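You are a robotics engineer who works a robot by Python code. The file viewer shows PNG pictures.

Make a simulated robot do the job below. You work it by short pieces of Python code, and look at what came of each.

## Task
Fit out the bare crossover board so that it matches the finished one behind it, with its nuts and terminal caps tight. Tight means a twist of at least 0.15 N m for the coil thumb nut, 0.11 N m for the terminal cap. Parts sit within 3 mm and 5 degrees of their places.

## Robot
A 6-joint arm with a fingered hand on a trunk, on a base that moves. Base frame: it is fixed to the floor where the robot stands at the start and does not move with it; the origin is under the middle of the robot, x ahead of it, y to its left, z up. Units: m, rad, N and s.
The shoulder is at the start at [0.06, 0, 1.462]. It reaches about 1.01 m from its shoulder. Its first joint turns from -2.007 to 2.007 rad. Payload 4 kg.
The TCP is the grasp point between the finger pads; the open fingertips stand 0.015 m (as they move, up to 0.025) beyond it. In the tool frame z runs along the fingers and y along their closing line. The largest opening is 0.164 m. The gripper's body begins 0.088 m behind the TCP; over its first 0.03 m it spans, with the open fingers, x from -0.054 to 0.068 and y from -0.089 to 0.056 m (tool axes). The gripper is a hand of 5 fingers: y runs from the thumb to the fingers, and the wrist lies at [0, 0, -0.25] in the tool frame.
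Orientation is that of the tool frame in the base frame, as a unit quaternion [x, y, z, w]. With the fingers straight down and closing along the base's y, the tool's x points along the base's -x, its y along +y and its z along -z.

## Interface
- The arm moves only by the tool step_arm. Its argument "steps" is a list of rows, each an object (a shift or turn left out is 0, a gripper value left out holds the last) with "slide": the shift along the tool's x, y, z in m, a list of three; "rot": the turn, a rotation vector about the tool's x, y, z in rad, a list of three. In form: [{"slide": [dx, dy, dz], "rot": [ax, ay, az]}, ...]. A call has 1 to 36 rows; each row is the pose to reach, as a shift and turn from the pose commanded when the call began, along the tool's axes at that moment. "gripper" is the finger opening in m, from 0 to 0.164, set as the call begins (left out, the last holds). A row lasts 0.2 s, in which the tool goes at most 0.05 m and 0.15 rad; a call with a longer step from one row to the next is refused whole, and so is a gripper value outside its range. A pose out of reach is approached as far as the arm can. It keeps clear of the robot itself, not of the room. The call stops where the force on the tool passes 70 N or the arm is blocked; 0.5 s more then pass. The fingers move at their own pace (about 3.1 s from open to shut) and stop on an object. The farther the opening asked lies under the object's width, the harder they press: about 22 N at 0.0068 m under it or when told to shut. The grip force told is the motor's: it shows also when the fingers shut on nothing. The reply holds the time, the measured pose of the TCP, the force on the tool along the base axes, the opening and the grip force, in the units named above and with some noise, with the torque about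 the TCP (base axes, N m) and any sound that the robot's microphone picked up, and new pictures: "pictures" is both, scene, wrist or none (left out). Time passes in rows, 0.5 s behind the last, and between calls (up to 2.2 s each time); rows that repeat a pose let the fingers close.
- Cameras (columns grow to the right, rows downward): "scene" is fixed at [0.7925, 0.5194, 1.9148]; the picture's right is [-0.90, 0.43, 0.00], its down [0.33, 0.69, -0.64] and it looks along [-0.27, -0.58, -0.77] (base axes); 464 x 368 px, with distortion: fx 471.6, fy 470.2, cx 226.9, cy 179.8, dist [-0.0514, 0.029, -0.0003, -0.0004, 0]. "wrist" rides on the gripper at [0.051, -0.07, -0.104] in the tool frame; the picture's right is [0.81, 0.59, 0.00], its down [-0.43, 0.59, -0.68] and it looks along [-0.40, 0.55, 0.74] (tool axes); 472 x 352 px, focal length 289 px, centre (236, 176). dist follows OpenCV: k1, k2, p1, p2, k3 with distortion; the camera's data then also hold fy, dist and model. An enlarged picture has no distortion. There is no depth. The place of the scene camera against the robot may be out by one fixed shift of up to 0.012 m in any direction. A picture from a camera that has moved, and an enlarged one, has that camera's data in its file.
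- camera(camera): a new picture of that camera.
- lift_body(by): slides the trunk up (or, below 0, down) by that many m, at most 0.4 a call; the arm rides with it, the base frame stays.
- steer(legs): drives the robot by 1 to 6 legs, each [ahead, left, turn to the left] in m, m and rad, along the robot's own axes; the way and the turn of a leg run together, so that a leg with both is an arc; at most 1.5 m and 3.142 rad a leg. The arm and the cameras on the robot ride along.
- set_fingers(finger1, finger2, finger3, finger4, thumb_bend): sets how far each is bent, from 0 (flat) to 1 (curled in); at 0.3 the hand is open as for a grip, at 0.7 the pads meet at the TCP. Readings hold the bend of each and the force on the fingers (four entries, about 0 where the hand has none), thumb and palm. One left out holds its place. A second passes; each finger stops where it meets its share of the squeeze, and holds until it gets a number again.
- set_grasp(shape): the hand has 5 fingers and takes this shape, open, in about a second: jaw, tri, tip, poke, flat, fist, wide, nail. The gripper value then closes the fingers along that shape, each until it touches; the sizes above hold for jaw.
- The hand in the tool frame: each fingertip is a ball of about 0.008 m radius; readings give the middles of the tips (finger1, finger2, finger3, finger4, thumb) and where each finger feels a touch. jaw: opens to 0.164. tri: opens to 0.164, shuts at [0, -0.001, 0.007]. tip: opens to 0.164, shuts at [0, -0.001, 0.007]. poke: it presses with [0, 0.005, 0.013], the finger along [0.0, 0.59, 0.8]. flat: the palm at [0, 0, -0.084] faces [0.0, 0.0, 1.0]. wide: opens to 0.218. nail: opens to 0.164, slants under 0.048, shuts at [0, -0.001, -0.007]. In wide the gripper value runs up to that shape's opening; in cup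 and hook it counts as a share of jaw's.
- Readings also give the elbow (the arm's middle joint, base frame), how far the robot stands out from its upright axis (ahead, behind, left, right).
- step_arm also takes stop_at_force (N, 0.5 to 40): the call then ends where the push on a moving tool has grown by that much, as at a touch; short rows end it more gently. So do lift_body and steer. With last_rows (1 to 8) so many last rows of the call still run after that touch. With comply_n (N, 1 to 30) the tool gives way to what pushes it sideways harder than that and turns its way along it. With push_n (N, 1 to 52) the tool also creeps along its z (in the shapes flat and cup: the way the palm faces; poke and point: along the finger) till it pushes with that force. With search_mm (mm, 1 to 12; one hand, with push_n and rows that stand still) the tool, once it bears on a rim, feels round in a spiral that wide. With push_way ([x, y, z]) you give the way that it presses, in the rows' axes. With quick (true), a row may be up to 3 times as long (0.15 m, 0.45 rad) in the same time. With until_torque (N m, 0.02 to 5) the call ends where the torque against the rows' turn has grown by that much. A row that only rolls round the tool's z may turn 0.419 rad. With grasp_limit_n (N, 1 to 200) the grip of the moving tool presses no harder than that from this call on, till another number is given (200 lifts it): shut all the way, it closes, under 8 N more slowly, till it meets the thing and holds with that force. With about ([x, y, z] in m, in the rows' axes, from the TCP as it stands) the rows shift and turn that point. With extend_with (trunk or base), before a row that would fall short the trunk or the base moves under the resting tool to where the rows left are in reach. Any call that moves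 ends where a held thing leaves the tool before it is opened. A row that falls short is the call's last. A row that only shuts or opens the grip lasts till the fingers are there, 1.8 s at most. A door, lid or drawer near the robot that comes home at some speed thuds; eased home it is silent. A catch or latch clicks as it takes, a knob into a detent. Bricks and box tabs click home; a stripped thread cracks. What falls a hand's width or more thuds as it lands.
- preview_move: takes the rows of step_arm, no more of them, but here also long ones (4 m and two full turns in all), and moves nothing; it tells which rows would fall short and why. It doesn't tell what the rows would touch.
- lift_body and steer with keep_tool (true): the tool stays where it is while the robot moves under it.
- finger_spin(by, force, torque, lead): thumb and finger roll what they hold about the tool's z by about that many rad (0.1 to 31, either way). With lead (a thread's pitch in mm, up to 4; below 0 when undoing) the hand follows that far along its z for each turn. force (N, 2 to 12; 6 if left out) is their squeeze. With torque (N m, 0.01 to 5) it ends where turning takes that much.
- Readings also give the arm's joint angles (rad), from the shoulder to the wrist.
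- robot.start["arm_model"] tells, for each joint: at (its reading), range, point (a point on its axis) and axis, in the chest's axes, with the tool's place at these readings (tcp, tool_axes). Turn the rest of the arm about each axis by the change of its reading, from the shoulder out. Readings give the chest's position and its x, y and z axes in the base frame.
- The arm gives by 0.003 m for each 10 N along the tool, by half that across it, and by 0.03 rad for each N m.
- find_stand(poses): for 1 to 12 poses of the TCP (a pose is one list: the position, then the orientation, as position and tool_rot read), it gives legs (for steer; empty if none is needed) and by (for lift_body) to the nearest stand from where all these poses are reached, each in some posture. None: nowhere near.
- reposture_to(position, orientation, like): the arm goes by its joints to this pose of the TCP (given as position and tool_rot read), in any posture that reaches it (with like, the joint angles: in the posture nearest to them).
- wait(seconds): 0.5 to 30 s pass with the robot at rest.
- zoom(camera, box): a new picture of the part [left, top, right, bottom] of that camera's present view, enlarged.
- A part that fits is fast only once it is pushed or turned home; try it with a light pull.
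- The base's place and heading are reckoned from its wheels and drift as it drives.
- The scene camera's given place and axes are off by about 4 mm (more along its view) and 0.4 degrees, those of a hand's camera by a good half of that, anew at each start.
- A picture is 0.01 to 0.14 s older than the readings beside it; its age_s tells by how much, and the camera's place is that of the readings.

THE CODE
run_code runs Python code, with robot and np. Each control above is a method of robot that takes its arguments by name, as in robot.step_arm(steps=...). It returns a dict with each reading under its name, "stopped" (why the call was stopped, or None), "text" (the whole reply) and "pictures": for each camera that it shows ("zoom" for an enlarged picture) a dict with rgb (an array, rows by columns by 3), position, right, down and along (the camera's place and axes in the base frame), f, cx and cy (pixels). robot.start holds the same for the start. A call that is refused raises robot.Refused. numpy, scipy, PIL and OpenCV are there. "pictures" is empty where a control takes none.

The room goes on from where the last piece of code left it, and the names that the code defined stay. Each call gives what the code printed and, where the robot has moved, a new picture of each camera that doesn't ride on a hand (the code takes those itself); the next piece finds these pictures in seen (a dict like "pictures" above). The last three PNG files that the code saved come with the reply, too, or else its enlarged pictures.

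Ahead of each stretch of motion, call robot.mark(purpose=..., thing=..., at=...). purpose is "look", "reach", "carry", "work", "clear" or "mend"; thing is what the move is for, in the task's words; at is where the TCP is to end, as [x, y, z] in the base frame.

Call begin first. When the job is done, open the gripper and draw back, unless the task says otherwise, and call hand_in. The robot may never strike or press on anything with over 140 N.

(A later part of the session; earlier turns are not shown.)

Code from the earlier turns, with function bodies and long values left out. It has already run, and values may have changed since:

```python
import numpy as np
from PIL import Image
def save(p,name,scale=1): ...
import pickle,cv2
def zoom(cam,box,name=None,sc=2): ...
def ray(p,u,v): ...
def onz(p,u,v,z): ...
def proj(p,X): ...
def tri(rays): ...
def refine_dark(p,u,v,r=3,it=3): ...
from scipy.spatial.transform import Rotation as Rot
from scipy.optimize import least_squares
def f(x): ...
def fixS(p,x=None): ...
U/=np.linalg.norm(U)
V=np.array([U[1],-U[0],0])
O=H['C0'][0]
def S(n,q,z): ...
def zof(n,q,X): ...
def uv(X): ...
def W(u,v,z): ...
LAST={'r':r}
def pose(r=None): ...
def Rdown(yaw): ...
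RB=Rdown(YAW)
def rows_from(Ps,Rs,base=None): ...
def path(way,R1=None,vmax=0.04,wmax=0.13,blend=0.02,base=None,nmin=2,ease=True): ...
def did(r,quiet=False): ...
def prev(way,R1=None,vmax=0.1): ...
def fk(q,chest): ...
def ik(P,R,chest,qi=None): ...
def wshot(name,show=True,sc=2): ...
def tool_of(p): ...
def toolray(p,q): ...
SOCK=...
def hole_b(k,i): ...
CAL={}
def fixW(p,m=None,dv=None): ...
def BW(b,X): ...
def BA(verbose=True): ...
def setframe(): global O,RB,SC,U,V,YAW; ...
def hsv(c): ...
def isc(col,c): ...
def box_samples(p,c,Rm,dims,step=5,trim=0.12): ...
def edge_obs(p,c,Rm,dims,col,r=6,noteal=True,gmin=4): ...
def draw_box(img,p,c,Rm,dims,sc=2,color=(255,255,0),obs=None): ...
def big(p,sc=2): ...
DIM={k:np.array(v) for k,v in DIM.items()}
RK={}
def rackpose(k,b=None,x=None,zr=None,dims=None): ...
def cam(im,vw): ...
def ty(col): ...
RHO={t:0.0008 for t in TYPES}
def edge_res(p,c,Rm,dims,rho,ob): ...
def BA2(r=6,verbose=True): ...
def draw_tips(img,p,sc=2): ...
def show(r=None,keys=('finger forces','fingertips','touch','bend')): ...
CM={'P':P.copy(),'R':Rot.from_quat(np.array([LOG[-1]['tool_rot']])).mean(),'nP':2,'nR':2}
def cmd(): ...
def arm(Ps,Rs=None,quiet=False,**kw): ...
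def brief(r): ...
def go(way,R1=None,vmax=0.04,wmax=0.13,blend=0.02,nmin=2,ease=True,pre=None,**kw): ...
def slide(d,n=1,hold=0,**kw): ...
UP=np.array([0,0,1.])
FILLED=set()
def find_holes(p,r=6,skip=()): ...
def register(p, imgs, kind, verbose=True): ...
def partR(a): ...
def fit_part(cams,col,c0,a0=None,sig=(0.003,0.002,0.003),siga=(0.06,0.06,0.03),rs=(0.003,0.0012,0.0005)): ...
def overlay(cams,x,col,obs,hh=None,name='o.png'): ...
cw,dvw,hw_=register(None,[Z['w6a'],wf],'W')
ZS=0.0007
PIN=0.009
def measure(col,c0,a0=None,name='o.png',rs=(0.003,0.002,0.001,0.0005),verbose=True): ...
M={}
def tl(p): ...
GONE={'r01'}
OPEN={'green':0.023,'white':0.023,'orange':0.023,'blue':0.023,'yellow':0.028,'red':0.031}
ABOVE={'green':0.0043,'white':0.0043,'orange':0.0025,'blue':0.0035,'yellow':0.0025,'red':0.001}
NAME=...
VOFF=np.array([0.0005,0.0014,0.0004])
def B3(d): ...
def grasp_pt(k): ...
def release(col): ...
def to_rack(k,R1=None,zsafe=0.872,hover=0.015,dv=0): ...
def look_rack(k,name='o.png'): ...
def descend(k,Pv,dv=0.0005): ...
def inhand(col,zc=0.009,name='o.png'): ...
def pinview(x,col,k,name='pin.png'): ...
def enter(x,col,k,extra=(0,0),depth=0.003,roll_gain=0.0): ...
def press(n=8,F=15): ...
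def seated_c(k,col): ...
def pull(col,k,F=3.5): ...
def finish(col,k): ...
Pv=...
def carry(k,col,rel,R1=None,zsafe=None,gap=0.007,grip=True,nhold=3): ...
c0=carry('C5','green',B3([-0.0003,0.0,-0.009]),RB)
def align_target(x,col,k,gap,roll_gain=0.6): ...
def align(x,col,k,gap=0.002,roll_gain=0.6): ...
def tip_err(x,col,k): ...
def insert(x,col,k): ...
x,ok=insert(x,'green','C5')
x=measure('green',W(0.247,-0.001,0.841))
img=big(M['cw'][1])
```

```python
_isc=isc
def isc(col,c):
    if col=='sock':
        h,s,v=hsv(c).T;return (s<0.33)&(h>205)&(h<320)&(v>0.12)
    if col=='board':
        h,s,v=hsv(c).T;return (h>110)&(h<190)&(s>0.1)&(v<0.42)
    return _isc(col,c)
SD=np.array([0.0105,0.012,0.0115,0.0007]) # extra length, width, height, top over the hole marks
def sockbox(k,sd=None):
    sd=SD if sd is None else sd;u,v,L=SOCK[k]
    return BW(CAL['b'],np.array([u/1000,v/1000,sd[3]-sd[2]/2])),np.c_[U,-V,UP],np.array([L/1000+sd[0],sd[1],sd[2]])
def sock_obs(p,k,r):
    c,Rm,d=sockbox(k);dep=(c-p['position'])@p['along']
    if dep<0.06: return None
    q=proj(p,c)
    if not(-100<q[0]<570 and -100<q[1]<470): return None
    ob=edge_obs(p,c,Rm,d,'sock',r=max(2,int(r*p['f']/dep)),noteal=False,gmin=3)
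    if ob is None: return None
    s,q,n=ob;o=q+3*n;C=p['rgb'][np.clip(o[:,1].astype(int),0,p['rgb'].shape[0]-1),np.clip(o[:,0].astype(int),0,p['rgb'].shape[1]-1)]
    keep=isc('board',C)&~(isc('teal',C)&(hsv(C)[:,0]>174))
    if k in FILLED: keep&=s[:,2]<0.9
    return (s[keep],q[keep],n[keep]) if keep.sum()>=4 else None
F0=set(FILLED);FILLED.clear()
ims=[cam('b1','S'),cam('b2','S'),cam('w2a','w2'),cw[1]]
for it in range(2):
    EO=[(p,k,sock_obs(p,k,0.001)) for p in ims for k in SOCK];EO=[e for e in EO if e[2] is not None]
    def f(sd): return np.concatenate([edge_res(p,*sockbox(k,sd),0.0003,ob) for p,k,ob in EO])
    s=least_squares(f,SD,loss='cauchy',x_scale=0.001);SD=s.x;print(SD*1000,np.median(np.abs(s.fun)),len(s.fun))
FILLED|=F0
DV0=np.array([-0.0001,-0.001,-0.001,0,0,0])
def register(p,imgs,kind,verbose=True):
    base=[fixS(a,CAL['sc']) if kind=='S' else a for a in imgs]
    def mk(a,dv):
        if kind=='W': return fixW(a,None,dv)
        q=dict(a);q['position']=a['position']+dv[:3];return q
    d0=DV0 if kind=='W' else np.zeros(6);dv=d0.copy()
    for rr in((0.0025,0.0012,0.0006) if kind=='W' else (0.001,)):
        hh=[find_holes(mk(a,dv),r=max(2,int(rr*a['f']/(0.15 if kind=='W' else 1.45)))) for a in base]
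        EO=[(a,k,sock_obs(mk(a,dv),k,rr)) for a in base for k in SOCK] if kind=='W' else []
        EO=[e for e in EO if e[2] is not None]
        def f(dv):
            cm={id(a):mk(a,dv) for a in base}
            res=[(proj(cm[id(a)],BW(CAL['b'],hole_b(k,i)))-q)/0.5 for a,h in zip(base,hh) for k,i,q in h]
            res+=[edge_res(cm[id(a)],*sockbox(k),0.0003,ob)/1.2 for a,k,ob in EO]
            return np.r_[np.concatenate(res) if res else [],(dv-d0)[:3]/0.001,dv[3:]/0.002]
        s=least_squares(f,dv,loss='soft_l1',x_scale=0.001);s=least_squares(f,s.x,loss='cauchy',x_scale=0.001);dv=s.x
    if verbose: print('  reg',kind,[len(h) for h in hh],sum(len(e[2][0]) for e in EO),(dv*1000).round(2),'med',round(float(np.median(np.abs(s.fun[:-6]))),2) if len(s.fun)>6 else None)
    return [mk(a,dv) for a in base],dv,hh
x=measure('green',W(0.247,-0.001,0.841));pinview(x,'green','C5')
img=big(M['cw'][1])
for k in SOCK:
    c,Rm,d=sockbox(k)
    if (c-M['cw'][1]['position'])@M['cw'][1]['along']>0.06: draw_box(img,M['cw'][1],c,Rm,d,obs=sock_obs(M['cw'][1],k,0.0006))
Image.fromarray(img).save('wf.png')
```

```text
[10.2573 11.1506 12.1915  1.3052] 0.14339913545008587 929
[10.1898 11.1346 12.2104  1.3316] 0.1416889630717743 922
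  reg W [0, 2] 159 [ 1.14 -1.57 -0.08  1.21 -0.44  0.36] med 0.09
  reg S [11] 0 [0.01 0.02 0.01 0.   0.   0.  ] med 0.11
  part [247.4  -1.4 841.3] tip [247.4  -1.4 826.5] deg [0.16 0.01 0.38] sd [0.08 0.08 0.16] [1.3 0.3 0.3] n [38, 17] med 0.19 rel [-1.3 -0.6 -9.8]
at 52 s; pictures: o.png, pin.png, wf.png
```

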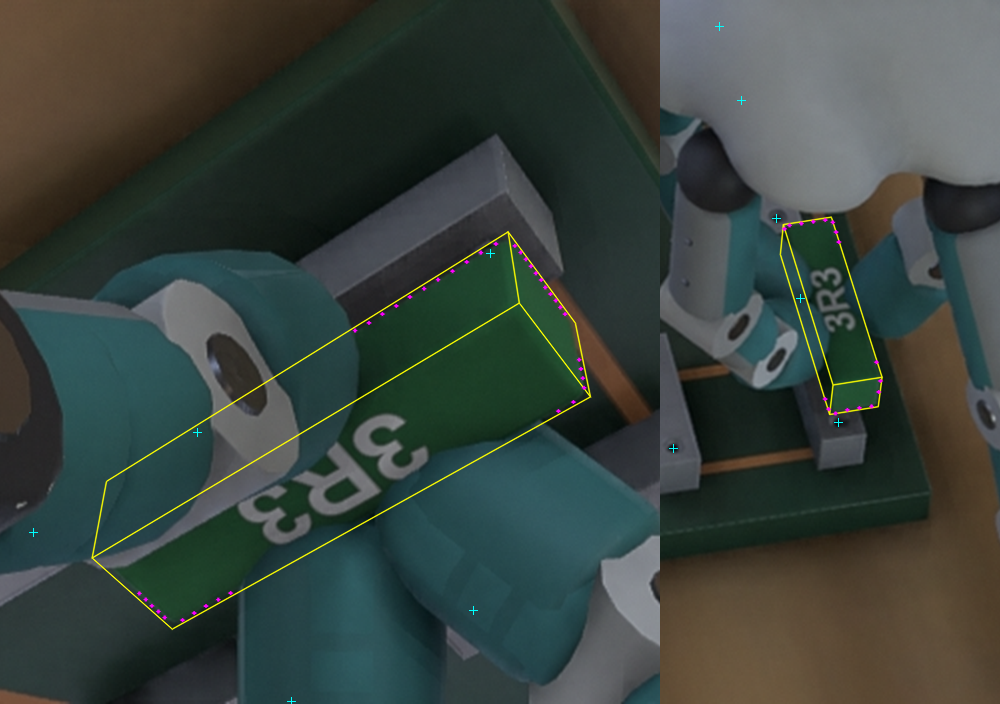

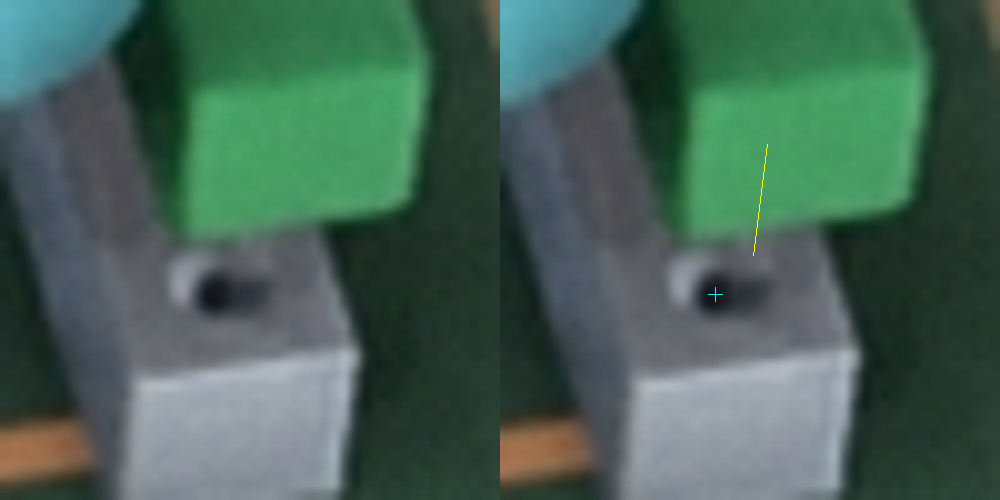

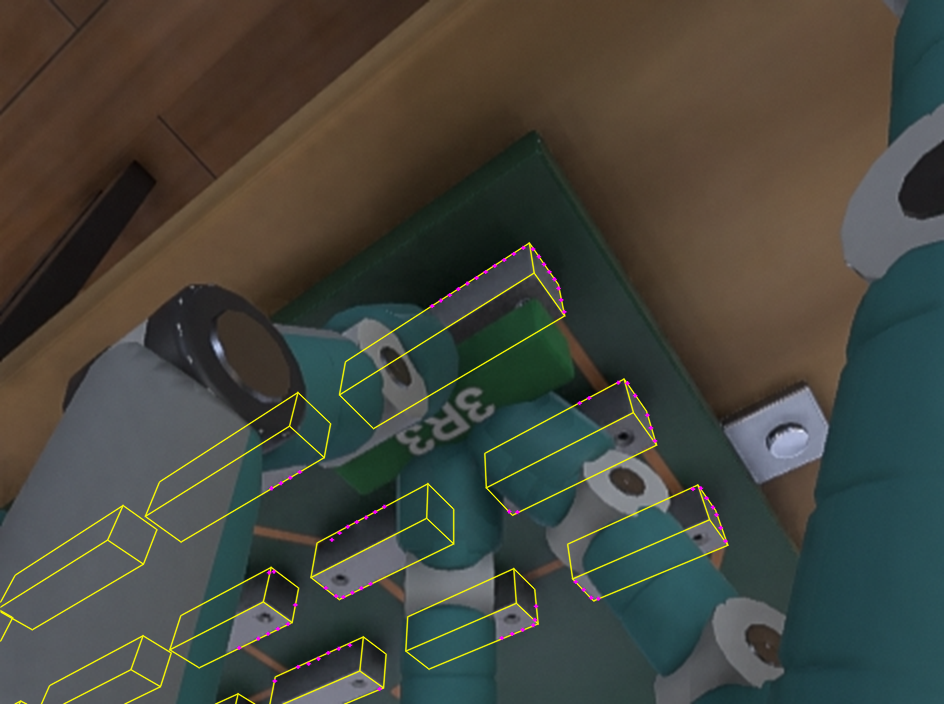

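```python
ZS=0.0013
def seated_c(k,col): return BW(CAL['b'],np.array([SOCK[k][0]/1000,SOCK[k][1]/1000,ZS+DIM[col][2]/2]))
def push_home(x,col,k,gain=0.85):
    e=tip_err(x,col,k)/1000
    r=enter(x,col,k,extra=e*(1-gain))
    if r['ft_force'][2]>4.5: return x,False
    r=press();x=measure(col,seated_c(k,col),verbose=False)
    dz=(x[2]-seated_c(k,col)[2])*1000;print('  over seat',round(dz,2))
    return x,('snap' in r['text'] and dz<1.2)
x,ok=push_home(x,'green','C5');print(ok)
```

```text
t 52.4 uvz [248.4   1.4 848.2] cmd [248.4   0.7 846.6] rot [ 0.16 -0.02 -0.03] F [-1.3, 0.5, 1.7] M [-0.02, 0.07, -0.04] w 0.0118 gf 18.1
t 54.2 uvz [248.    1.5 838.5] cmd [248.    1.5 838.5] rot [ 0.09  0.07 -0.03] F [-1.15, -0.04, 7.48] M [0.04, 0.05, 0.03] w 0.0123 gf 18.2
    heard: snap
  part [247.1   0.  830.4] tip [247.2   0.3 815.5] deg [-1.04 -0.4   0.23] sd [0.07 0.06 0.15] [1.2 0.4 0.2] n [37, 23] med 0.13 rel [-0.9 -1.5 -2.8]
  over seat 0.01
True
at 54 s; pictures: scene, o.png
```

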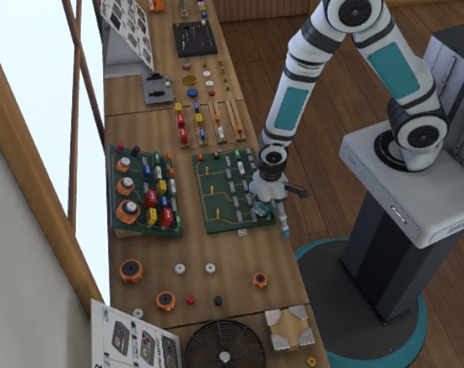

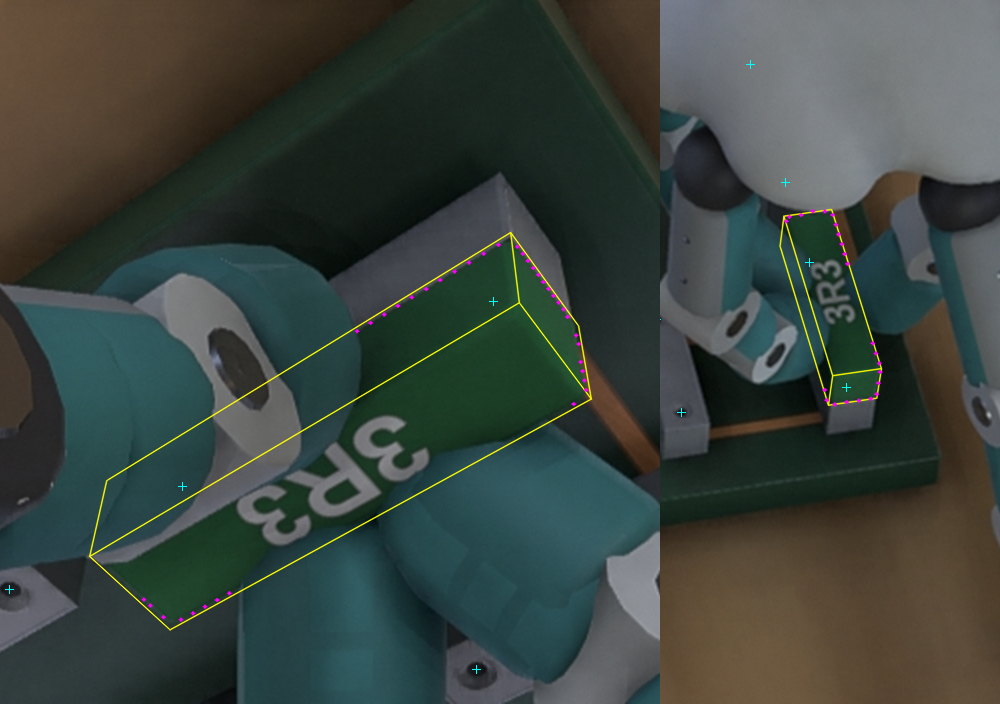

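```python
def press(n=8,F=15):
    way=CM['R'].inv().apply(-UP)
    kw=dict(push_way=[float(a) for a in way]) if way[2]<0.999 else {}
    r=arm([CM['P']]*n,push_n=F,**kw);fz=r['ft_force'][2];CM['P']=CM['P']-UP*fz*0.00042;return r
RT=Rot.from_rotvec(V*np.radians(9))*RB
if finish('green','C5'):
    to_rack('r12',RT,zsafe=0.882,hover=0.016);show(keys=('fingertips',));Pv,Rv=look_rack('r12')
    P,R=pose()
    for t in LAST['r']['fingertips']: print((uv(Pv+Rv.apply(t))*1000).round(1))
```

```text
t 54.9 uvz [247.9   3.1 841.3] cmd [248.    1.5 840.9] rot [ 0.16 -0.02 -0.03] F [-0.3, -1.4, -5.9] M [-0.05, 0.03, -0.03] w 0.0124 gf 18.4
t 57.2 uvz [248.2   1.3 840.8] cmd [248.1   1.4 840.9] rot [ 0.09  0.07 -0.03] F [0.0, -0.72, -0.42] M [-0.01, -0.01, -0.03] w 0.0232 gf 0.0
t 61.0 uvz [-92.8  72.4 850.9] cmd [-91.8  73.1 848. ] rot [0.17 8.81 0.25] F [-0.4, -0.6, 0.0] M [0.02, -0.02, -0.04] w 0.0232 gf 0.0
    fingertips [[0.1121, -0.0359, -0.0118], [0.0112, 0.0154, 0.0071], [-0.0122, 0.0153, 0.0072], [-0.1122, -0.0365, -0.0096], [-0.0003, -0.0185, 0.0065]]
  vis TCP (array([-93.2,  70.6, 850.1]), array([0.4 , 8.69, 0.54])) to go [  1.3   1.3 -20.1] dv [-1.  -0.2 -1.1  0.4  0.3  2. ] n 152 med 0.2
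[ 15.5  33.9 879. ]
[-80.9  85.9 844.7]
[-104.    86.   841.1]
[-205.9   35.2  842.9]
[-92.7  52.1 843.8]
at 61 s; pictures: scene, o.png
```

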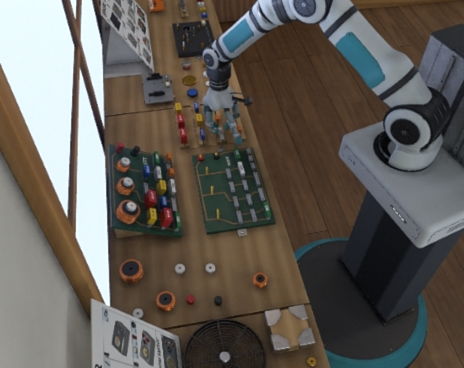

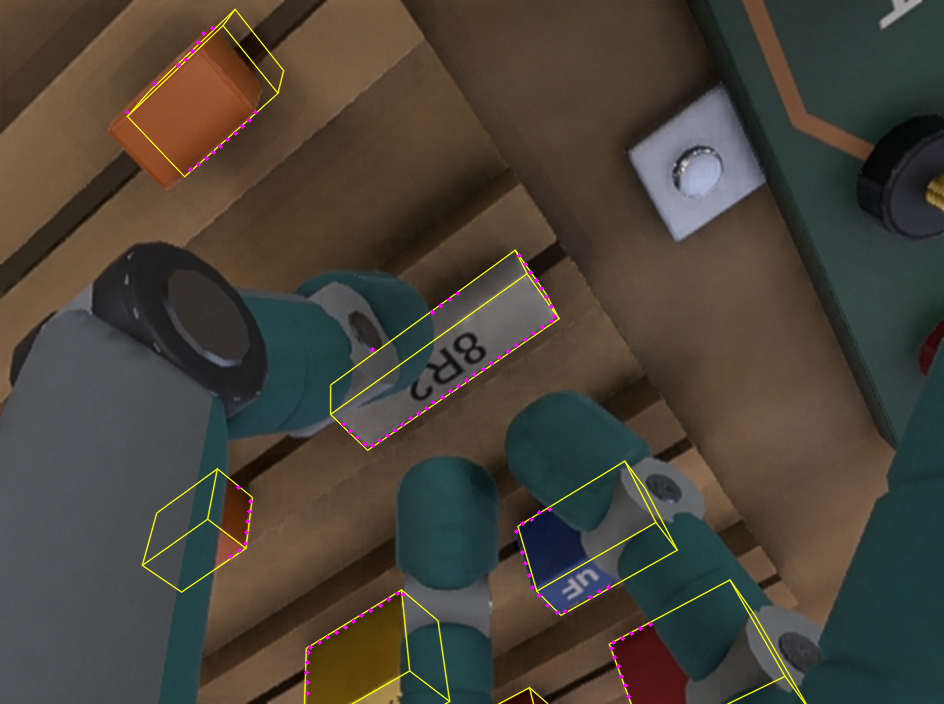

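```python
def refit_rack(k,du0=0):
    c,Rm=rackpose(k);q=proj(fixS(robot.start['pictures']['scene'],CAL['sc']),c)
    sa=zoom('scene',[int(q[0])-38,int(q[1])-28,int(q[0])+39,int(q[1])+34]);ps=fixS(sa,CAL['sc'])
    wf=zoom('wrist',[70,0,420,261]);pw=fixW(wf,None,np.array([-1,-0.2,-1.1,0.4,0.3,2])/1000)
    x,sd,obs,med=fit_part([pw,ps],RK[k]['col'],c+U*du0,sig=(0.004,0.001,0.0003),siga=(0.02,0.01,0.03))
    print(k,(uv(x[:3])*1000).round(1),np.degrees(x[3:]).round(1),med,'was',(uv(c)*1000).round(1));overlay([pw,ps],x,RK[k]['col'],obs);return x
xo=refit_rack('r02',-0.0045);RK['r02']['x'][:2]=uv(xo[:3])[:2]
PLAN={'B0':'green','B1':'white','C5':'green','C3':'white','C0':'orange','C2':'orange','A0':'blue','B3':'blue','A3':'yellow','B2':'yellow','A2':'red','B4':'red'}
EXTRA={} # name: (u,v,radius,top z)
EXTRA.update({'termK':(0.0035,0.1035,0.0105,0.8215),'studK':(0.0035,0.1035,0.0025,0.833),'termR':(0.0035,0.1535,0.0105,0.8215),'studR':(0.0035,0.1535,0.0025,0.833),
 's0':(0.070,0.1435,0.0028,0.847),'s1':(0.150,0.142,0.0028,0.851),'s2':(0.240,0.140,0.0028,0.858),
 'peg':(-0.328,0.0034,0.006,0.816),'rw':(-0.3146,0.0648,0.010,0.811),'bw':(-0.3188,0.1354,0.018,0.823),'wg':(-0.37,0.065,0.014,0.811)})
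def hand_pts(w,idle):
    out=[]
    for name,ang in(('f1',-18),('f2',54),('f3',126),('f4',198),('th',270)):
        e=np.array([np.cos(np.radians(ang)),np.sin(np.radians(ang)),0]);z=np.array([0,0,1.])
        if name in('f1','f4'):
            r=np.interp(idle,[0,0.08,0.15,0.27,0.3],[0.118,0.1146,0.108,0.094,0.0905]);zt=np.interp(idle,[0,0.08,0.15,0.27,0.3],[-0.010,-0.0064,-0.0024,0.0045,0.007])
            pl=[(r,zt),(0.042+(r-0.042)*.6+0.004,-0.088+(zt+0.088)*.55),(0.042,-0.088)]
        else:
            r=w/2+0.0075;pl=[(r,0.007),(r+0.013*(1-w/0.2),-0.009),(0.055+0.17*max(0,w-0.03),-0.038),(0.042,-0.088)]
        for a,b in zip(pl[:-1],pl[1:]):
            for t in np.linspace(0,1,6): out.append((name,e*(a[0]+(b[0]-a[0])*t)+z*(a[1]+(b[1]-a[1])*t)))
    return [o[0] for o in out],np.array([o[1] for o in out])
def obstacles(filled,gone):
    B=[]
    for k in SOCK:
        c,Rm,d=sockbox(k);B.append(('sock'+k,uv(c),d))
        if k in filled: B.append((k,uv(seated_c(k,PLAN[k])),DIM[PLAN[k]]))
    for k in RK:
        if k not in gone: B.append((k,uv(rackpose(k)[0]),DIM[RK[k]['col']]))
    for j in range(4): B.append(('rack%d'%j,np.array([-0.16,0.010+0.062*j,0.808]),np.array([0.2,0.032,0.0128])))
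    B.append(('board',np.array([0.13,0.078,0.807]),np.array([0.3,0.192,0.0106])));B.append(('bench',np.array([0,0.2,0.75]),np.array([3,0.47,0.1036])))
    B.append(('plate',np.array([-0.35,0.25,0.815]),np.array([0.12,0.1,0.03])))
    return B
def clear(P,R,w,idles=(0,0.1,0.2,0.27),filled=None,gone=None,skip=(),lim=0.004):
    res={}
    B=obstacles(FILLED if filled is None else filled,GONE if gone is None else gone)
    for idle in idles:
        nm,pts=hand_pts(w,idle);X=P+R.apply(pts);Q=np.c_[(X-O)@U,(X-O)@V,X[:,2]]
        ds=[(n,np.linalg.norm(np.clip(np.abs(Q-c)-d/2,0,None),axis=1)) for n,c,d in B]
        ds+=[(n,np.hypot(np.clip(np.hypot(Q[:,0]-u,Q[:,1]-v)-r,0,None),np.clip(Q[:,2]-zt,0,None))) for n,(u,v,r,zt) in EXTRA.items()]
        for n,d in ds:
            if n in skip: continue
            i=d.argmin();g=d[i]-0.0088
            if g<lim and (n not in res or g*1000<res[n][0]): res[n]=(round(g*1000,1),nm[i],idle)
    return res
SEQ=[('r12','C3',9),('r02','C2',0),('r11','C0',0),('r22','A0',6),('r21','A3',0),('r20','B3',0),('r30','B2',0),('r32','A2',0),('r31','B4',0)]
fl=set(FILLED);gn=set(GONE)
for k,s,tilt in SEQ:
    col=RK[k]['col'];R=Rot.from_rotvec(V*np.radians(tilt))*RB
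    print(k,s,col,'\n   pick',clear(grasp_pt(k),R,OPEN[col],(0,0.1,0.18),fl,gn,skip=(k,)))
    gn.add(k);G=seated_c(s,col)+UP*(DIM[col][2]/2+ABOVE[col]-0.002)
    print('   place',clear(G,R,OPEN[col],(0,0.1,0.2,0.27),fl,gn,skip=(s,'sock'+s)));fl.add(s)
```

```text
r02 [-95.9   9.5 823.4] [ 3.   0.1 -0.7] 0.4304735565128106 was [-91.8   9.9 823.3]
r12 C3 white 
   pick {'rack0': (np.float64(3.1), 'f4', 0.1), 'rack1': (np.float64(-1.8), 'f3', 0), 'B0': (np.float64(1.2), 'f1', 0.18)}
   place {'B1': (np.float64(3.6), 'f3', 0.27)}
r02 C2 orange 
   pick {}
   place {}
r11 C0 orange 
   pick {}
   place {}
r22 A0 blue 
   pick {}
   place {'B0': (np.float64(-3.9), 'f4', 0.2), 'sockB0': (np.float64(3.1), 'f4', 0.27)}
r21 A3 yellow 
   pick {}
   place {}
r20 B3 blue 
   pick {}
   place {'C3': (np.float64(0.9), 'f4', 0.27)}
r30 B2 yellow 
   pick {}
   place {'C2': (np.float64(1.9), 'f4', 0.27), 'C5': (np.float64(3.5), 'f1', 0.27)}
r32 A2 red 
   pick {}
   place {'B3': (np.float64(2.3), 'th', 0.27)}
r31 B4 red 
   pick {}
   place {'A3': (np.float64(2.2), 'f3', 0.27)}
at 61 s; pictures: o.png
```

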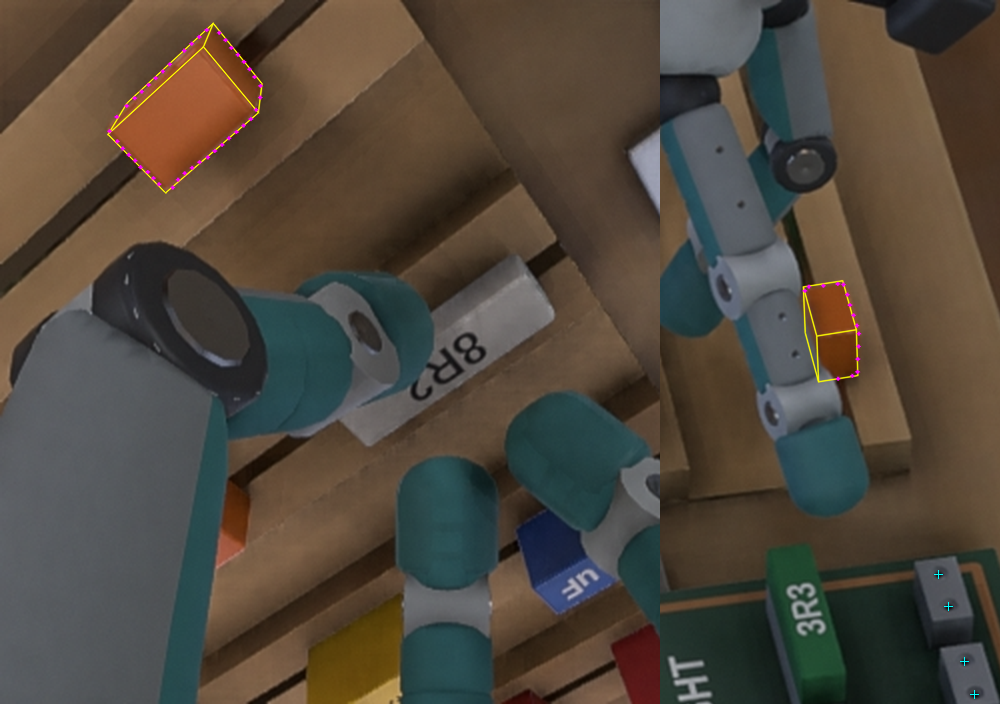

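```python
descend('r12',Pv-UP*0.0005+U*0.0009,dv=0.0002);show(keys=('touch',));GONE.add('r12')
c0=carry('C3','white',B3([0.0009,0.0014,-0.0097]),None,zsafe=0.878,nhold=2);show()
x=measure('white',c0);pinview(x,'white','C3')
```

```text
t 62.1 uvz [-90.3  74.8 831.7] cmd [-91.1  74.7 829.2] rot [0.08 8.75 0.25] F [0.4, -0.5, 1.3] M [-0.03, -0.04, -0.01] w 0.0232 gf 0.0
    touch [None, None, [-0.0135, 0.0115, 0.0149], None, None]
  rows 13
t 65.4 uvz [123.3  -0.3 856.7] cmd [122.8  -0.1 856.6] rot [-0.13  9.02  0.25] F [0.3, 0.1, 0.3] M [0.04, 0.01, 0.01] w 0.0107 gf 18.2
    finger forces [0.0, 10.9, 10.0, 0.0, 16.9, 0.0]
    fingertips [[0.0896, -0.029, 0.0042], [0.0059, 0.0099, 0.0061], [-0.0061, 0.0104, 0.0063], [-0.091, -0.0302, 0.0045], [-0.0004, -0.0119, 0.0061]]
    touch [None, [0.0052, 0.0064, 0.0062], [-0.0052, 0.0054, 0.0061], None, [0.0005, -0.0066, 0.0063]]
    bend [0.27, 0.68, 0.69, 0.25, 0.67]
  reg W [3, 8] 273 [-0.2  -0.87 -0.55 -0.24  0.27 -0.81] med 0.13
  reg S [14] 0 [-0.11 -0.2  -0.09  0.    0.    0.  ] med 0.1
  part [122.   -2.  847.1] tip [121.9  -2.  832.2] deg [0.18 0.15 0.45] sd [0.07 0.06 0.12] [1.2 0.4 0.3] n [41, 21] med 0.18 rel [-0.8 -1.9 -9.5]
at 65 s; pictures: scene, o.png, pin.png
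```

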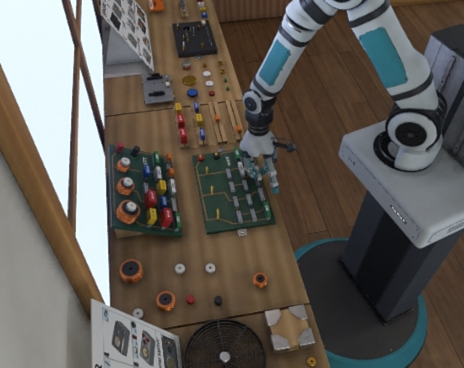

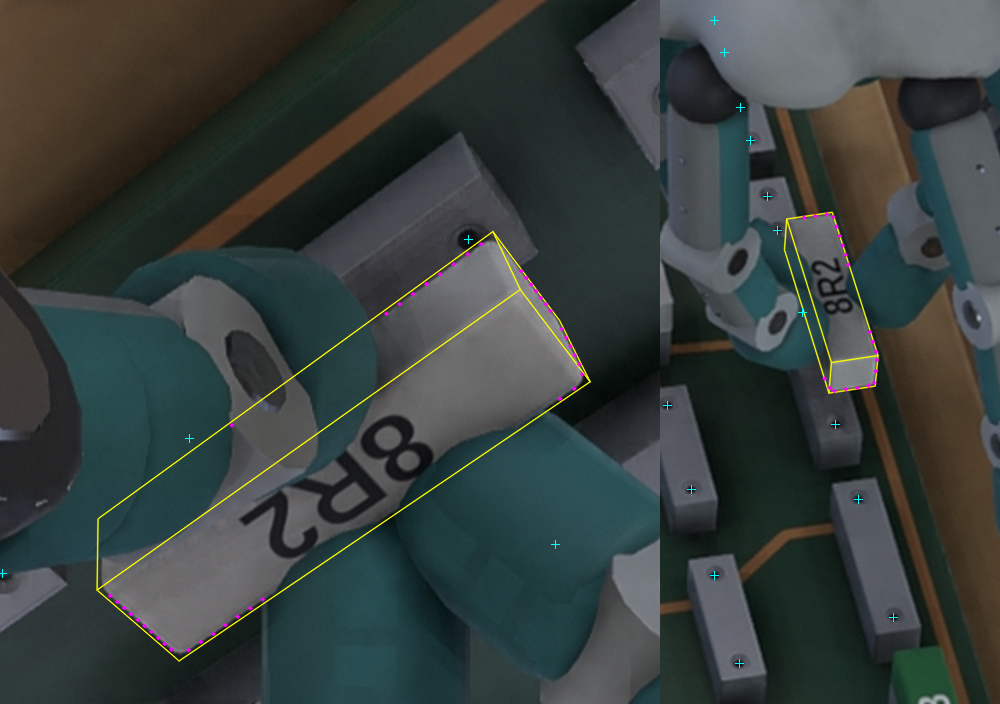

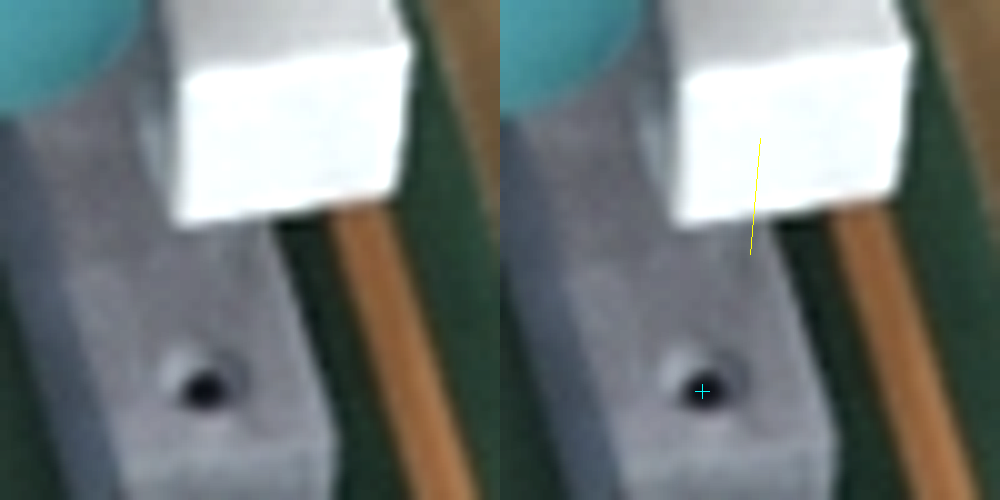

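```python
def align(x,col,k,gap=0.002,roll_gain=0.6,gain=(0.85,0.7)):
    Pt,Rt=align_target(x,col,k,gap,roll_gain);P,R=cmd();dR=Rt*R.inv()
    c=Pt+dR.apply(x[:3]-P);a=M['want'];e=tip_err(x,col,k)/1000
    Pt=Pt+B3([e[0]*(1-gain[0]),e[1]*(1-gain[1]),0])
    D=Pt-P;arm([P+D*[1,1,0.5],Pt],[Rt]*2);return c,a
def insert(x,col,k):
    c,a=align(x,col,k);x=measure(col,c,a,verbose=False);pinview(x,col,k)
    e=tip_err(x,col,k);print('  tip error',e.round(2))
    if np.abs(e).max()>2.0 or abs(np.degrees(x[5]))>2 or np.abs(np.degrees(x[3:5])).max()>4: return x,False
    return push_home(x,col,k)
x,ok=insert(x,'white','C3');print(ok)
```

```text
t 66.0 uvz [126.2   1.4 852. ] cmd [124.3   1.4 851.2] rot [0.05 9.16 0.25] F [0.3, 0.2, -0.6] M [0.0, 0.0, -0.03] w 0.0107 gf 17.8
  part [123.5  -0.5 842.2] tip [123.5  -0.6 827.3] deg [ 0.35 -0.07  0.5 ] sd [0.09 0.06 0.17] [1.1 0.5 0.3] n [43, 21] med 0.2 rel [-0.8 -1.9 -9. ]
  tip error [ 0.5 -0.6]
t 66.9 uvz [124.7  -0.1 847.3] cmd [123.9   1.8 845.4] rot [0.03 9.   0.25] F [1.0, 0.8, 4.2] M [0.04, 0.0, -0.04] w 0.0109 gf 18.4
t 68.9 uvz [124.3   0.5 838.6] cmd [124.3   0.5 838.6] rot [-0.13  9.02  0.25] F [0.15, 1.12, 7.92] M [0.03, 0.0, -0.02] w 0.0114 gf 18.3
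    heard: snap
  part [122.9   0.  830.4] tip [122.9  -0.  815.5] deg [ 0.12 -0.25  0.29] sd [0.07 0.06 0.13] [1.2 0.4 0.3] n [42, 22] med 0.27 rel [-1.4 -0.5 -3.2]
  over seat 0.01
True
at 69 s; pictures: scene, pin.png, o.png
```

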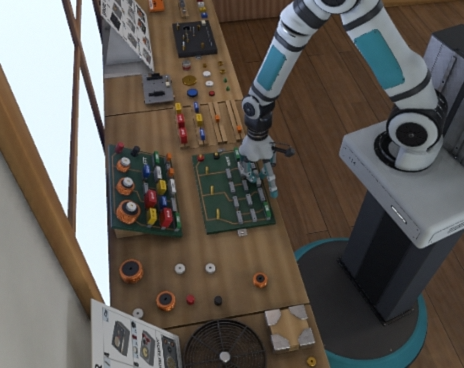

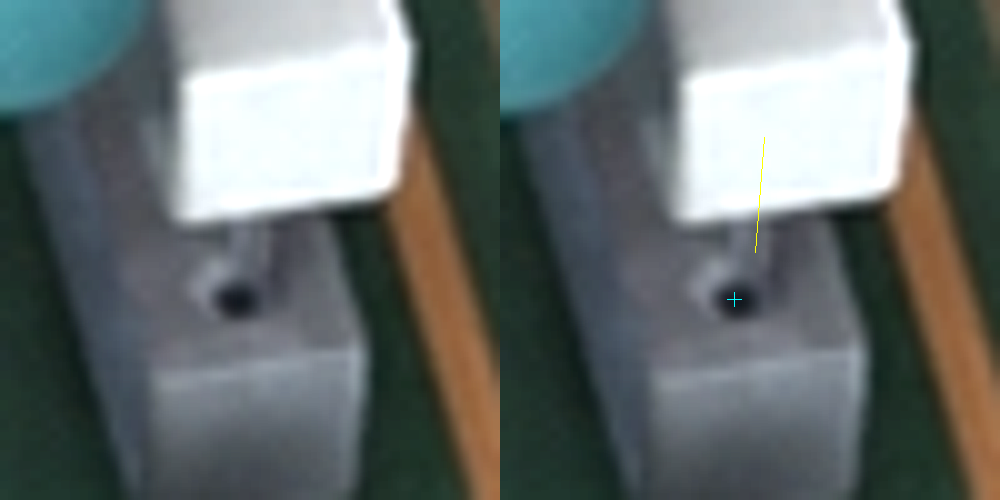

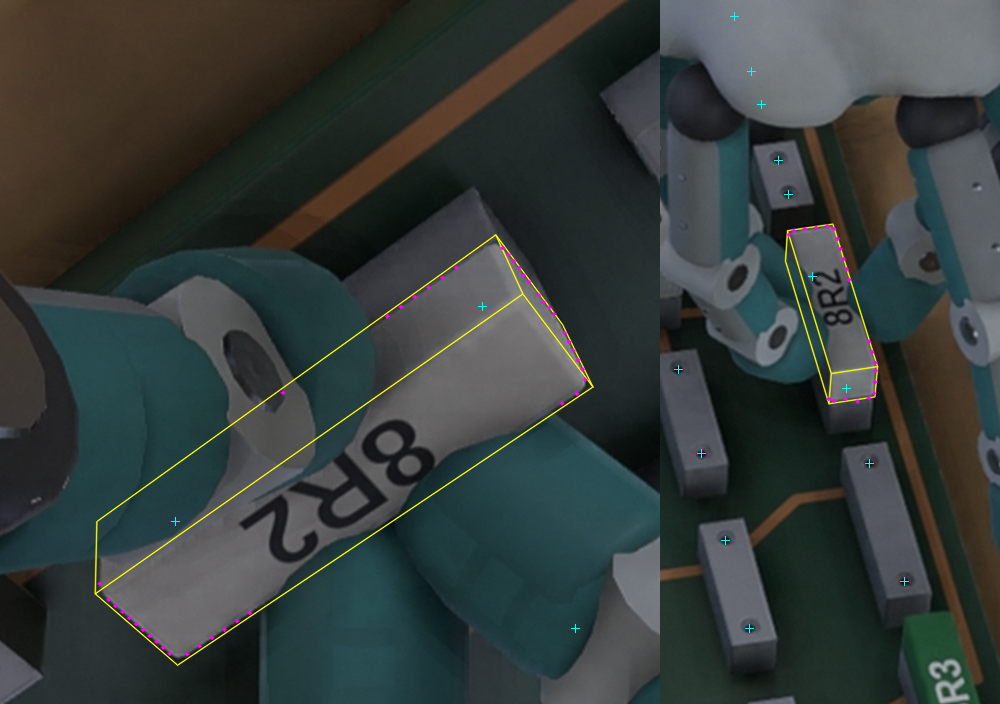

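```python
if finish('white','C3'):
    to_rack('r02',RB,zsafe=0.874);Pv,Rv=look_rack('r02')
```

```text
t 69.6 uvz [123.9   1.5 839.9] cmd [124.3   0.5 841. ] rot [0.05 9.16 0.25] F [2.0, 1.6, -4.7] M [0.01, -0.04, -0.04] w 0.0107 gf 17.8
t 72.0 uvz [124.1   1.3 840. ] cmd [124.2   0.9 840.5] rot [0.03 9.   0.25] F [0.83, -0.06, -0.22] M [0.0, 0.03, 0.01] w 0.0229 gf 0.0
t 74.2 uvz [-96.8  11.5 852.3] cmd [-95.9  11.1 850.8] rot [ 0.09  0.07 -0.03] F [0.0, -0.5, -0.2] M [-0.03, -0.02, 0.0] w 0.0229 gf 0.1
  vis TCP (array([-96.6,   9.4, 852.6]), array([0.46, 0.61, 0.18])) to go [  0.7   0.1 -18. ] dv [-1.4 -1.8  1.2 11.3  0.1  0.9] n 91 med 0.32
at 74 s; pictures: scene, o.png
```

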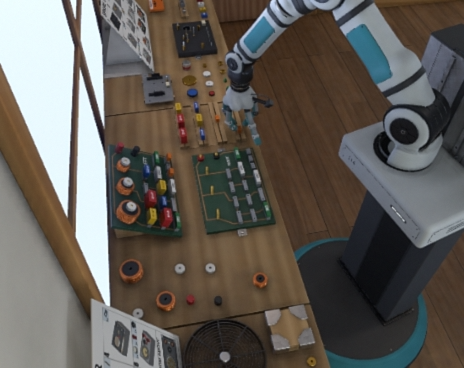

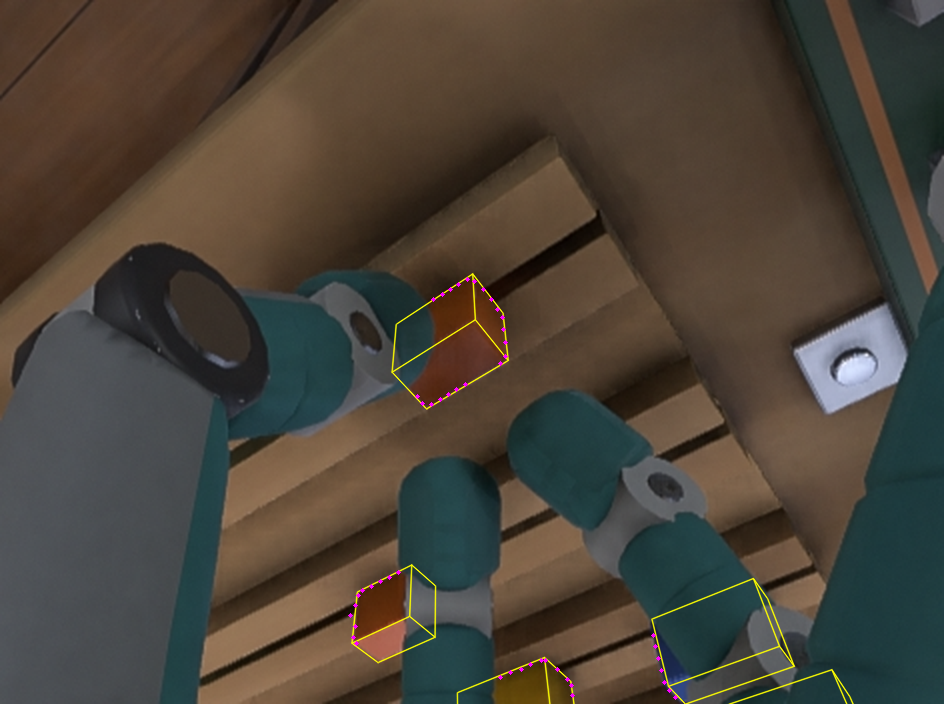

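```python
descend('r02',Pv,dv=0.0003);GONE.add('r02')
def relof(col): return B3([0.0,0.0005,-(DIM[col][2]/2+ABOVE[col]-0.0005)])
c0=carry('C2','orange',relof('orange'),RB,nhold=4);show()
x=measure('orange',c0);pinview(x,'orange','C2')
```

```text
t 75.2 uvz [-96.2  10.9 835.6] cmd [-95.4  11.3 833.5] rot [-0.09 -0.07 -0.19] F [0.3, 0.4, 0.4] M [0.03, -0.01, -0.03] w 0.0229 gf 0.0
  rows 14
t 78.8 uvz [ 70.3   0.9 862.8] cmd [ 70.4   0.9 861.2] rot [ 0.    0.   -0.03] F [-0.1, -0.3, 0.0] M [0.04, 0.01, 0.01] w 0.0112 gf 18.1
    finger forces [0.0, 10.7, 10.3, 0.0, 18.5, 0.1]
    fingertips [[0.0933, -0.0311, 0.0038], [0.0061, 0.0105, 0.0062], [-0.0063, 0.0097, 0.0058], [-0.0997, -0.0327, -0.0004], [0.0004, -0.0119, 0.0069]]
    touch [None, [0.0064, 0.0053, 0.0063], [-0.0057, 0.0057, 0.0063], None, [0.0, -0.0077, 0.0065]]
    bend [0.23, 0.69, 0.69, 0.16, 0.67]
  reg W [1, 3] 144 [ 0.14  0.06 -1.07  0.21  0.3  -0.19] med 0.11
  reg S [8] 0 [-0.06 -0.2  -0.04  0.    0.    0.  ] med 0.13
  part [ 71.1  -0.8 852.9] tip [ 71.1  -0.3 835. ] deg [-1.5   0.08  0.51] sd [0.14 0.21 0.28] [1.4 1.6 1. ] n [19, 13] med 0.24 rel [ 0.7 -1.7 -8.3]
at 79 s; pictures: scene, o.png, pin.png
```

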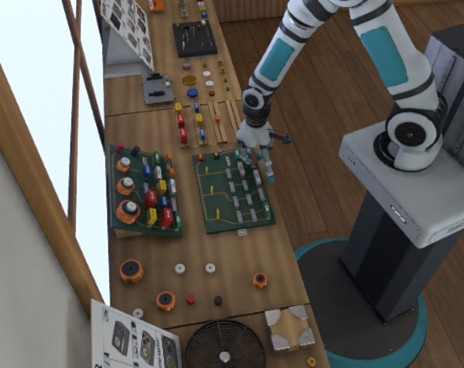

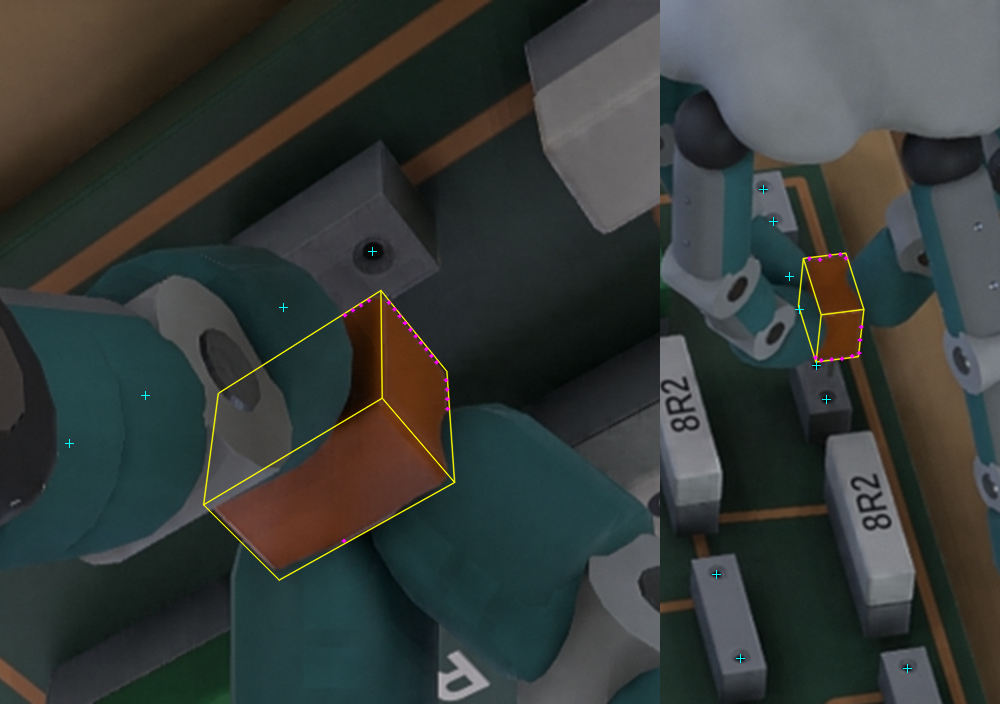

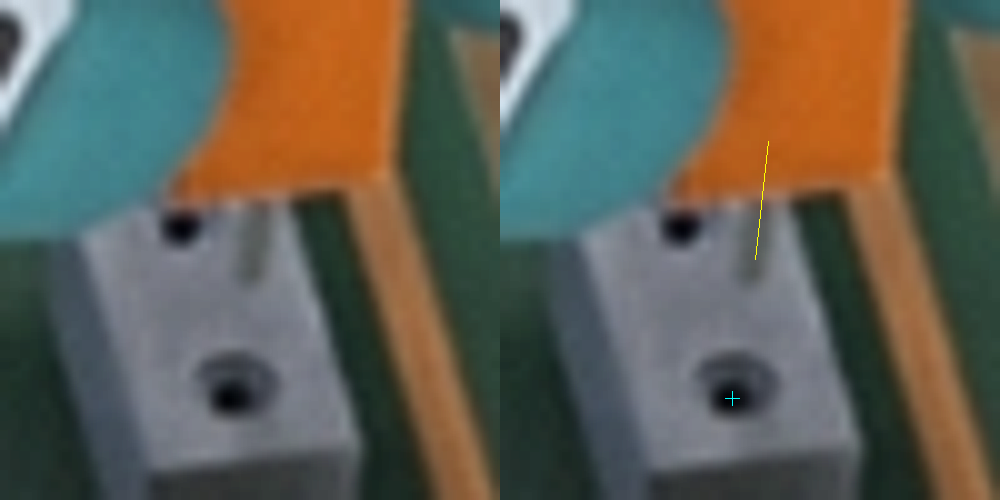

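```python
PIN=0.010
def edge_obs2(p,c,Rm,dims,col,r):
    a=edge_obs(p,c,Rm,dims,col,r=r,noteal=False)
    if a is None: return None
    s,q,n=a;o=q+2.75*n;C=p['rgb'][np.clip(o[:,1].astype(int),0,p['rgb'].shape[0]-1),np.clip(o[:,0].astype(int),0,p['rgb'].shape[1]-1)]
    teal=isc('teal',C)
    keep=~teal
    if p['f']<1500 and col not in('green','white'): keep|=(s[:,2]>0.99)&((s[:,1]<-0.99)|((s[:,0]<-0.99)&(s[:,1]<-0.1)))
    return (s[keep],q[keep],n[keep]) if keep.any() else None
def fit_part(cams,col,c0,a0=None,sig=(0.003,0.002,0.003),siga=(0.06,0.06,0.03),rs=(0.003,0.0012,0.0005)):
    x=np.r_[c0,np.zeros(3) if a0 is None else a0];x0=x.copy();dims=DIM[col];rho=RHO[ty(col)]
    for rr in rs:
        obs=[edge_obs2(p,x[:3],partR(x[3:]),dims,col,r=max(2,int(rr*p['f']/((x[:3]-p['position'])@p['along'])))) for p in cams]
        def f(x):
            res=[edge_res(p,x[:3],partR(x[3:]),dims,rho,ob)/(0.9 if p['f']<1500 else 0.45) for p,ob in zip(cams,obs) if ob is not None]
            d=x[:3]-x0[:3]
            return np.r_[np.concatenate(res),np.array([d@U,d@V,d[2]])/sig,(x[3:]-x0[3:])/siga]
        s=least_squares(f,x,loss='soft_l1',x_scale=0.001);x=s.x
        s=least_squares(f,x,loss='cauchy',x_scale=0.001);x=s.x
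    sd=np.sqrt(np.diag(np.linalg.inv(s.jac.T@s.jac)))
    return x,sd,obs,np.median(np.abs(s.fun))
x=measure('orange',x[:3]);pinview(x,'orange','C2')
```

```text
reg W [1, 3] 144 [ 0.14  0.07 -1.09  0.11  0.41 -0.53] med 0.11
  reg S [8] 0 [-0.06 -0.21 -0.05  0.    0.    0.  ] med 0.12
  part [ 70.9  -0.8 852.7] tip [ 71.7  -0.4 833.9] deg [-1.3  -2.39  0.64] sd [0.1  0.18 0.2 ] [1.1 1.5 1. ] n [24, 12] med 0.3 rel [ 0.5 -1.7 -8.5]
at 79 s; pictures: o.png, pin.png
```

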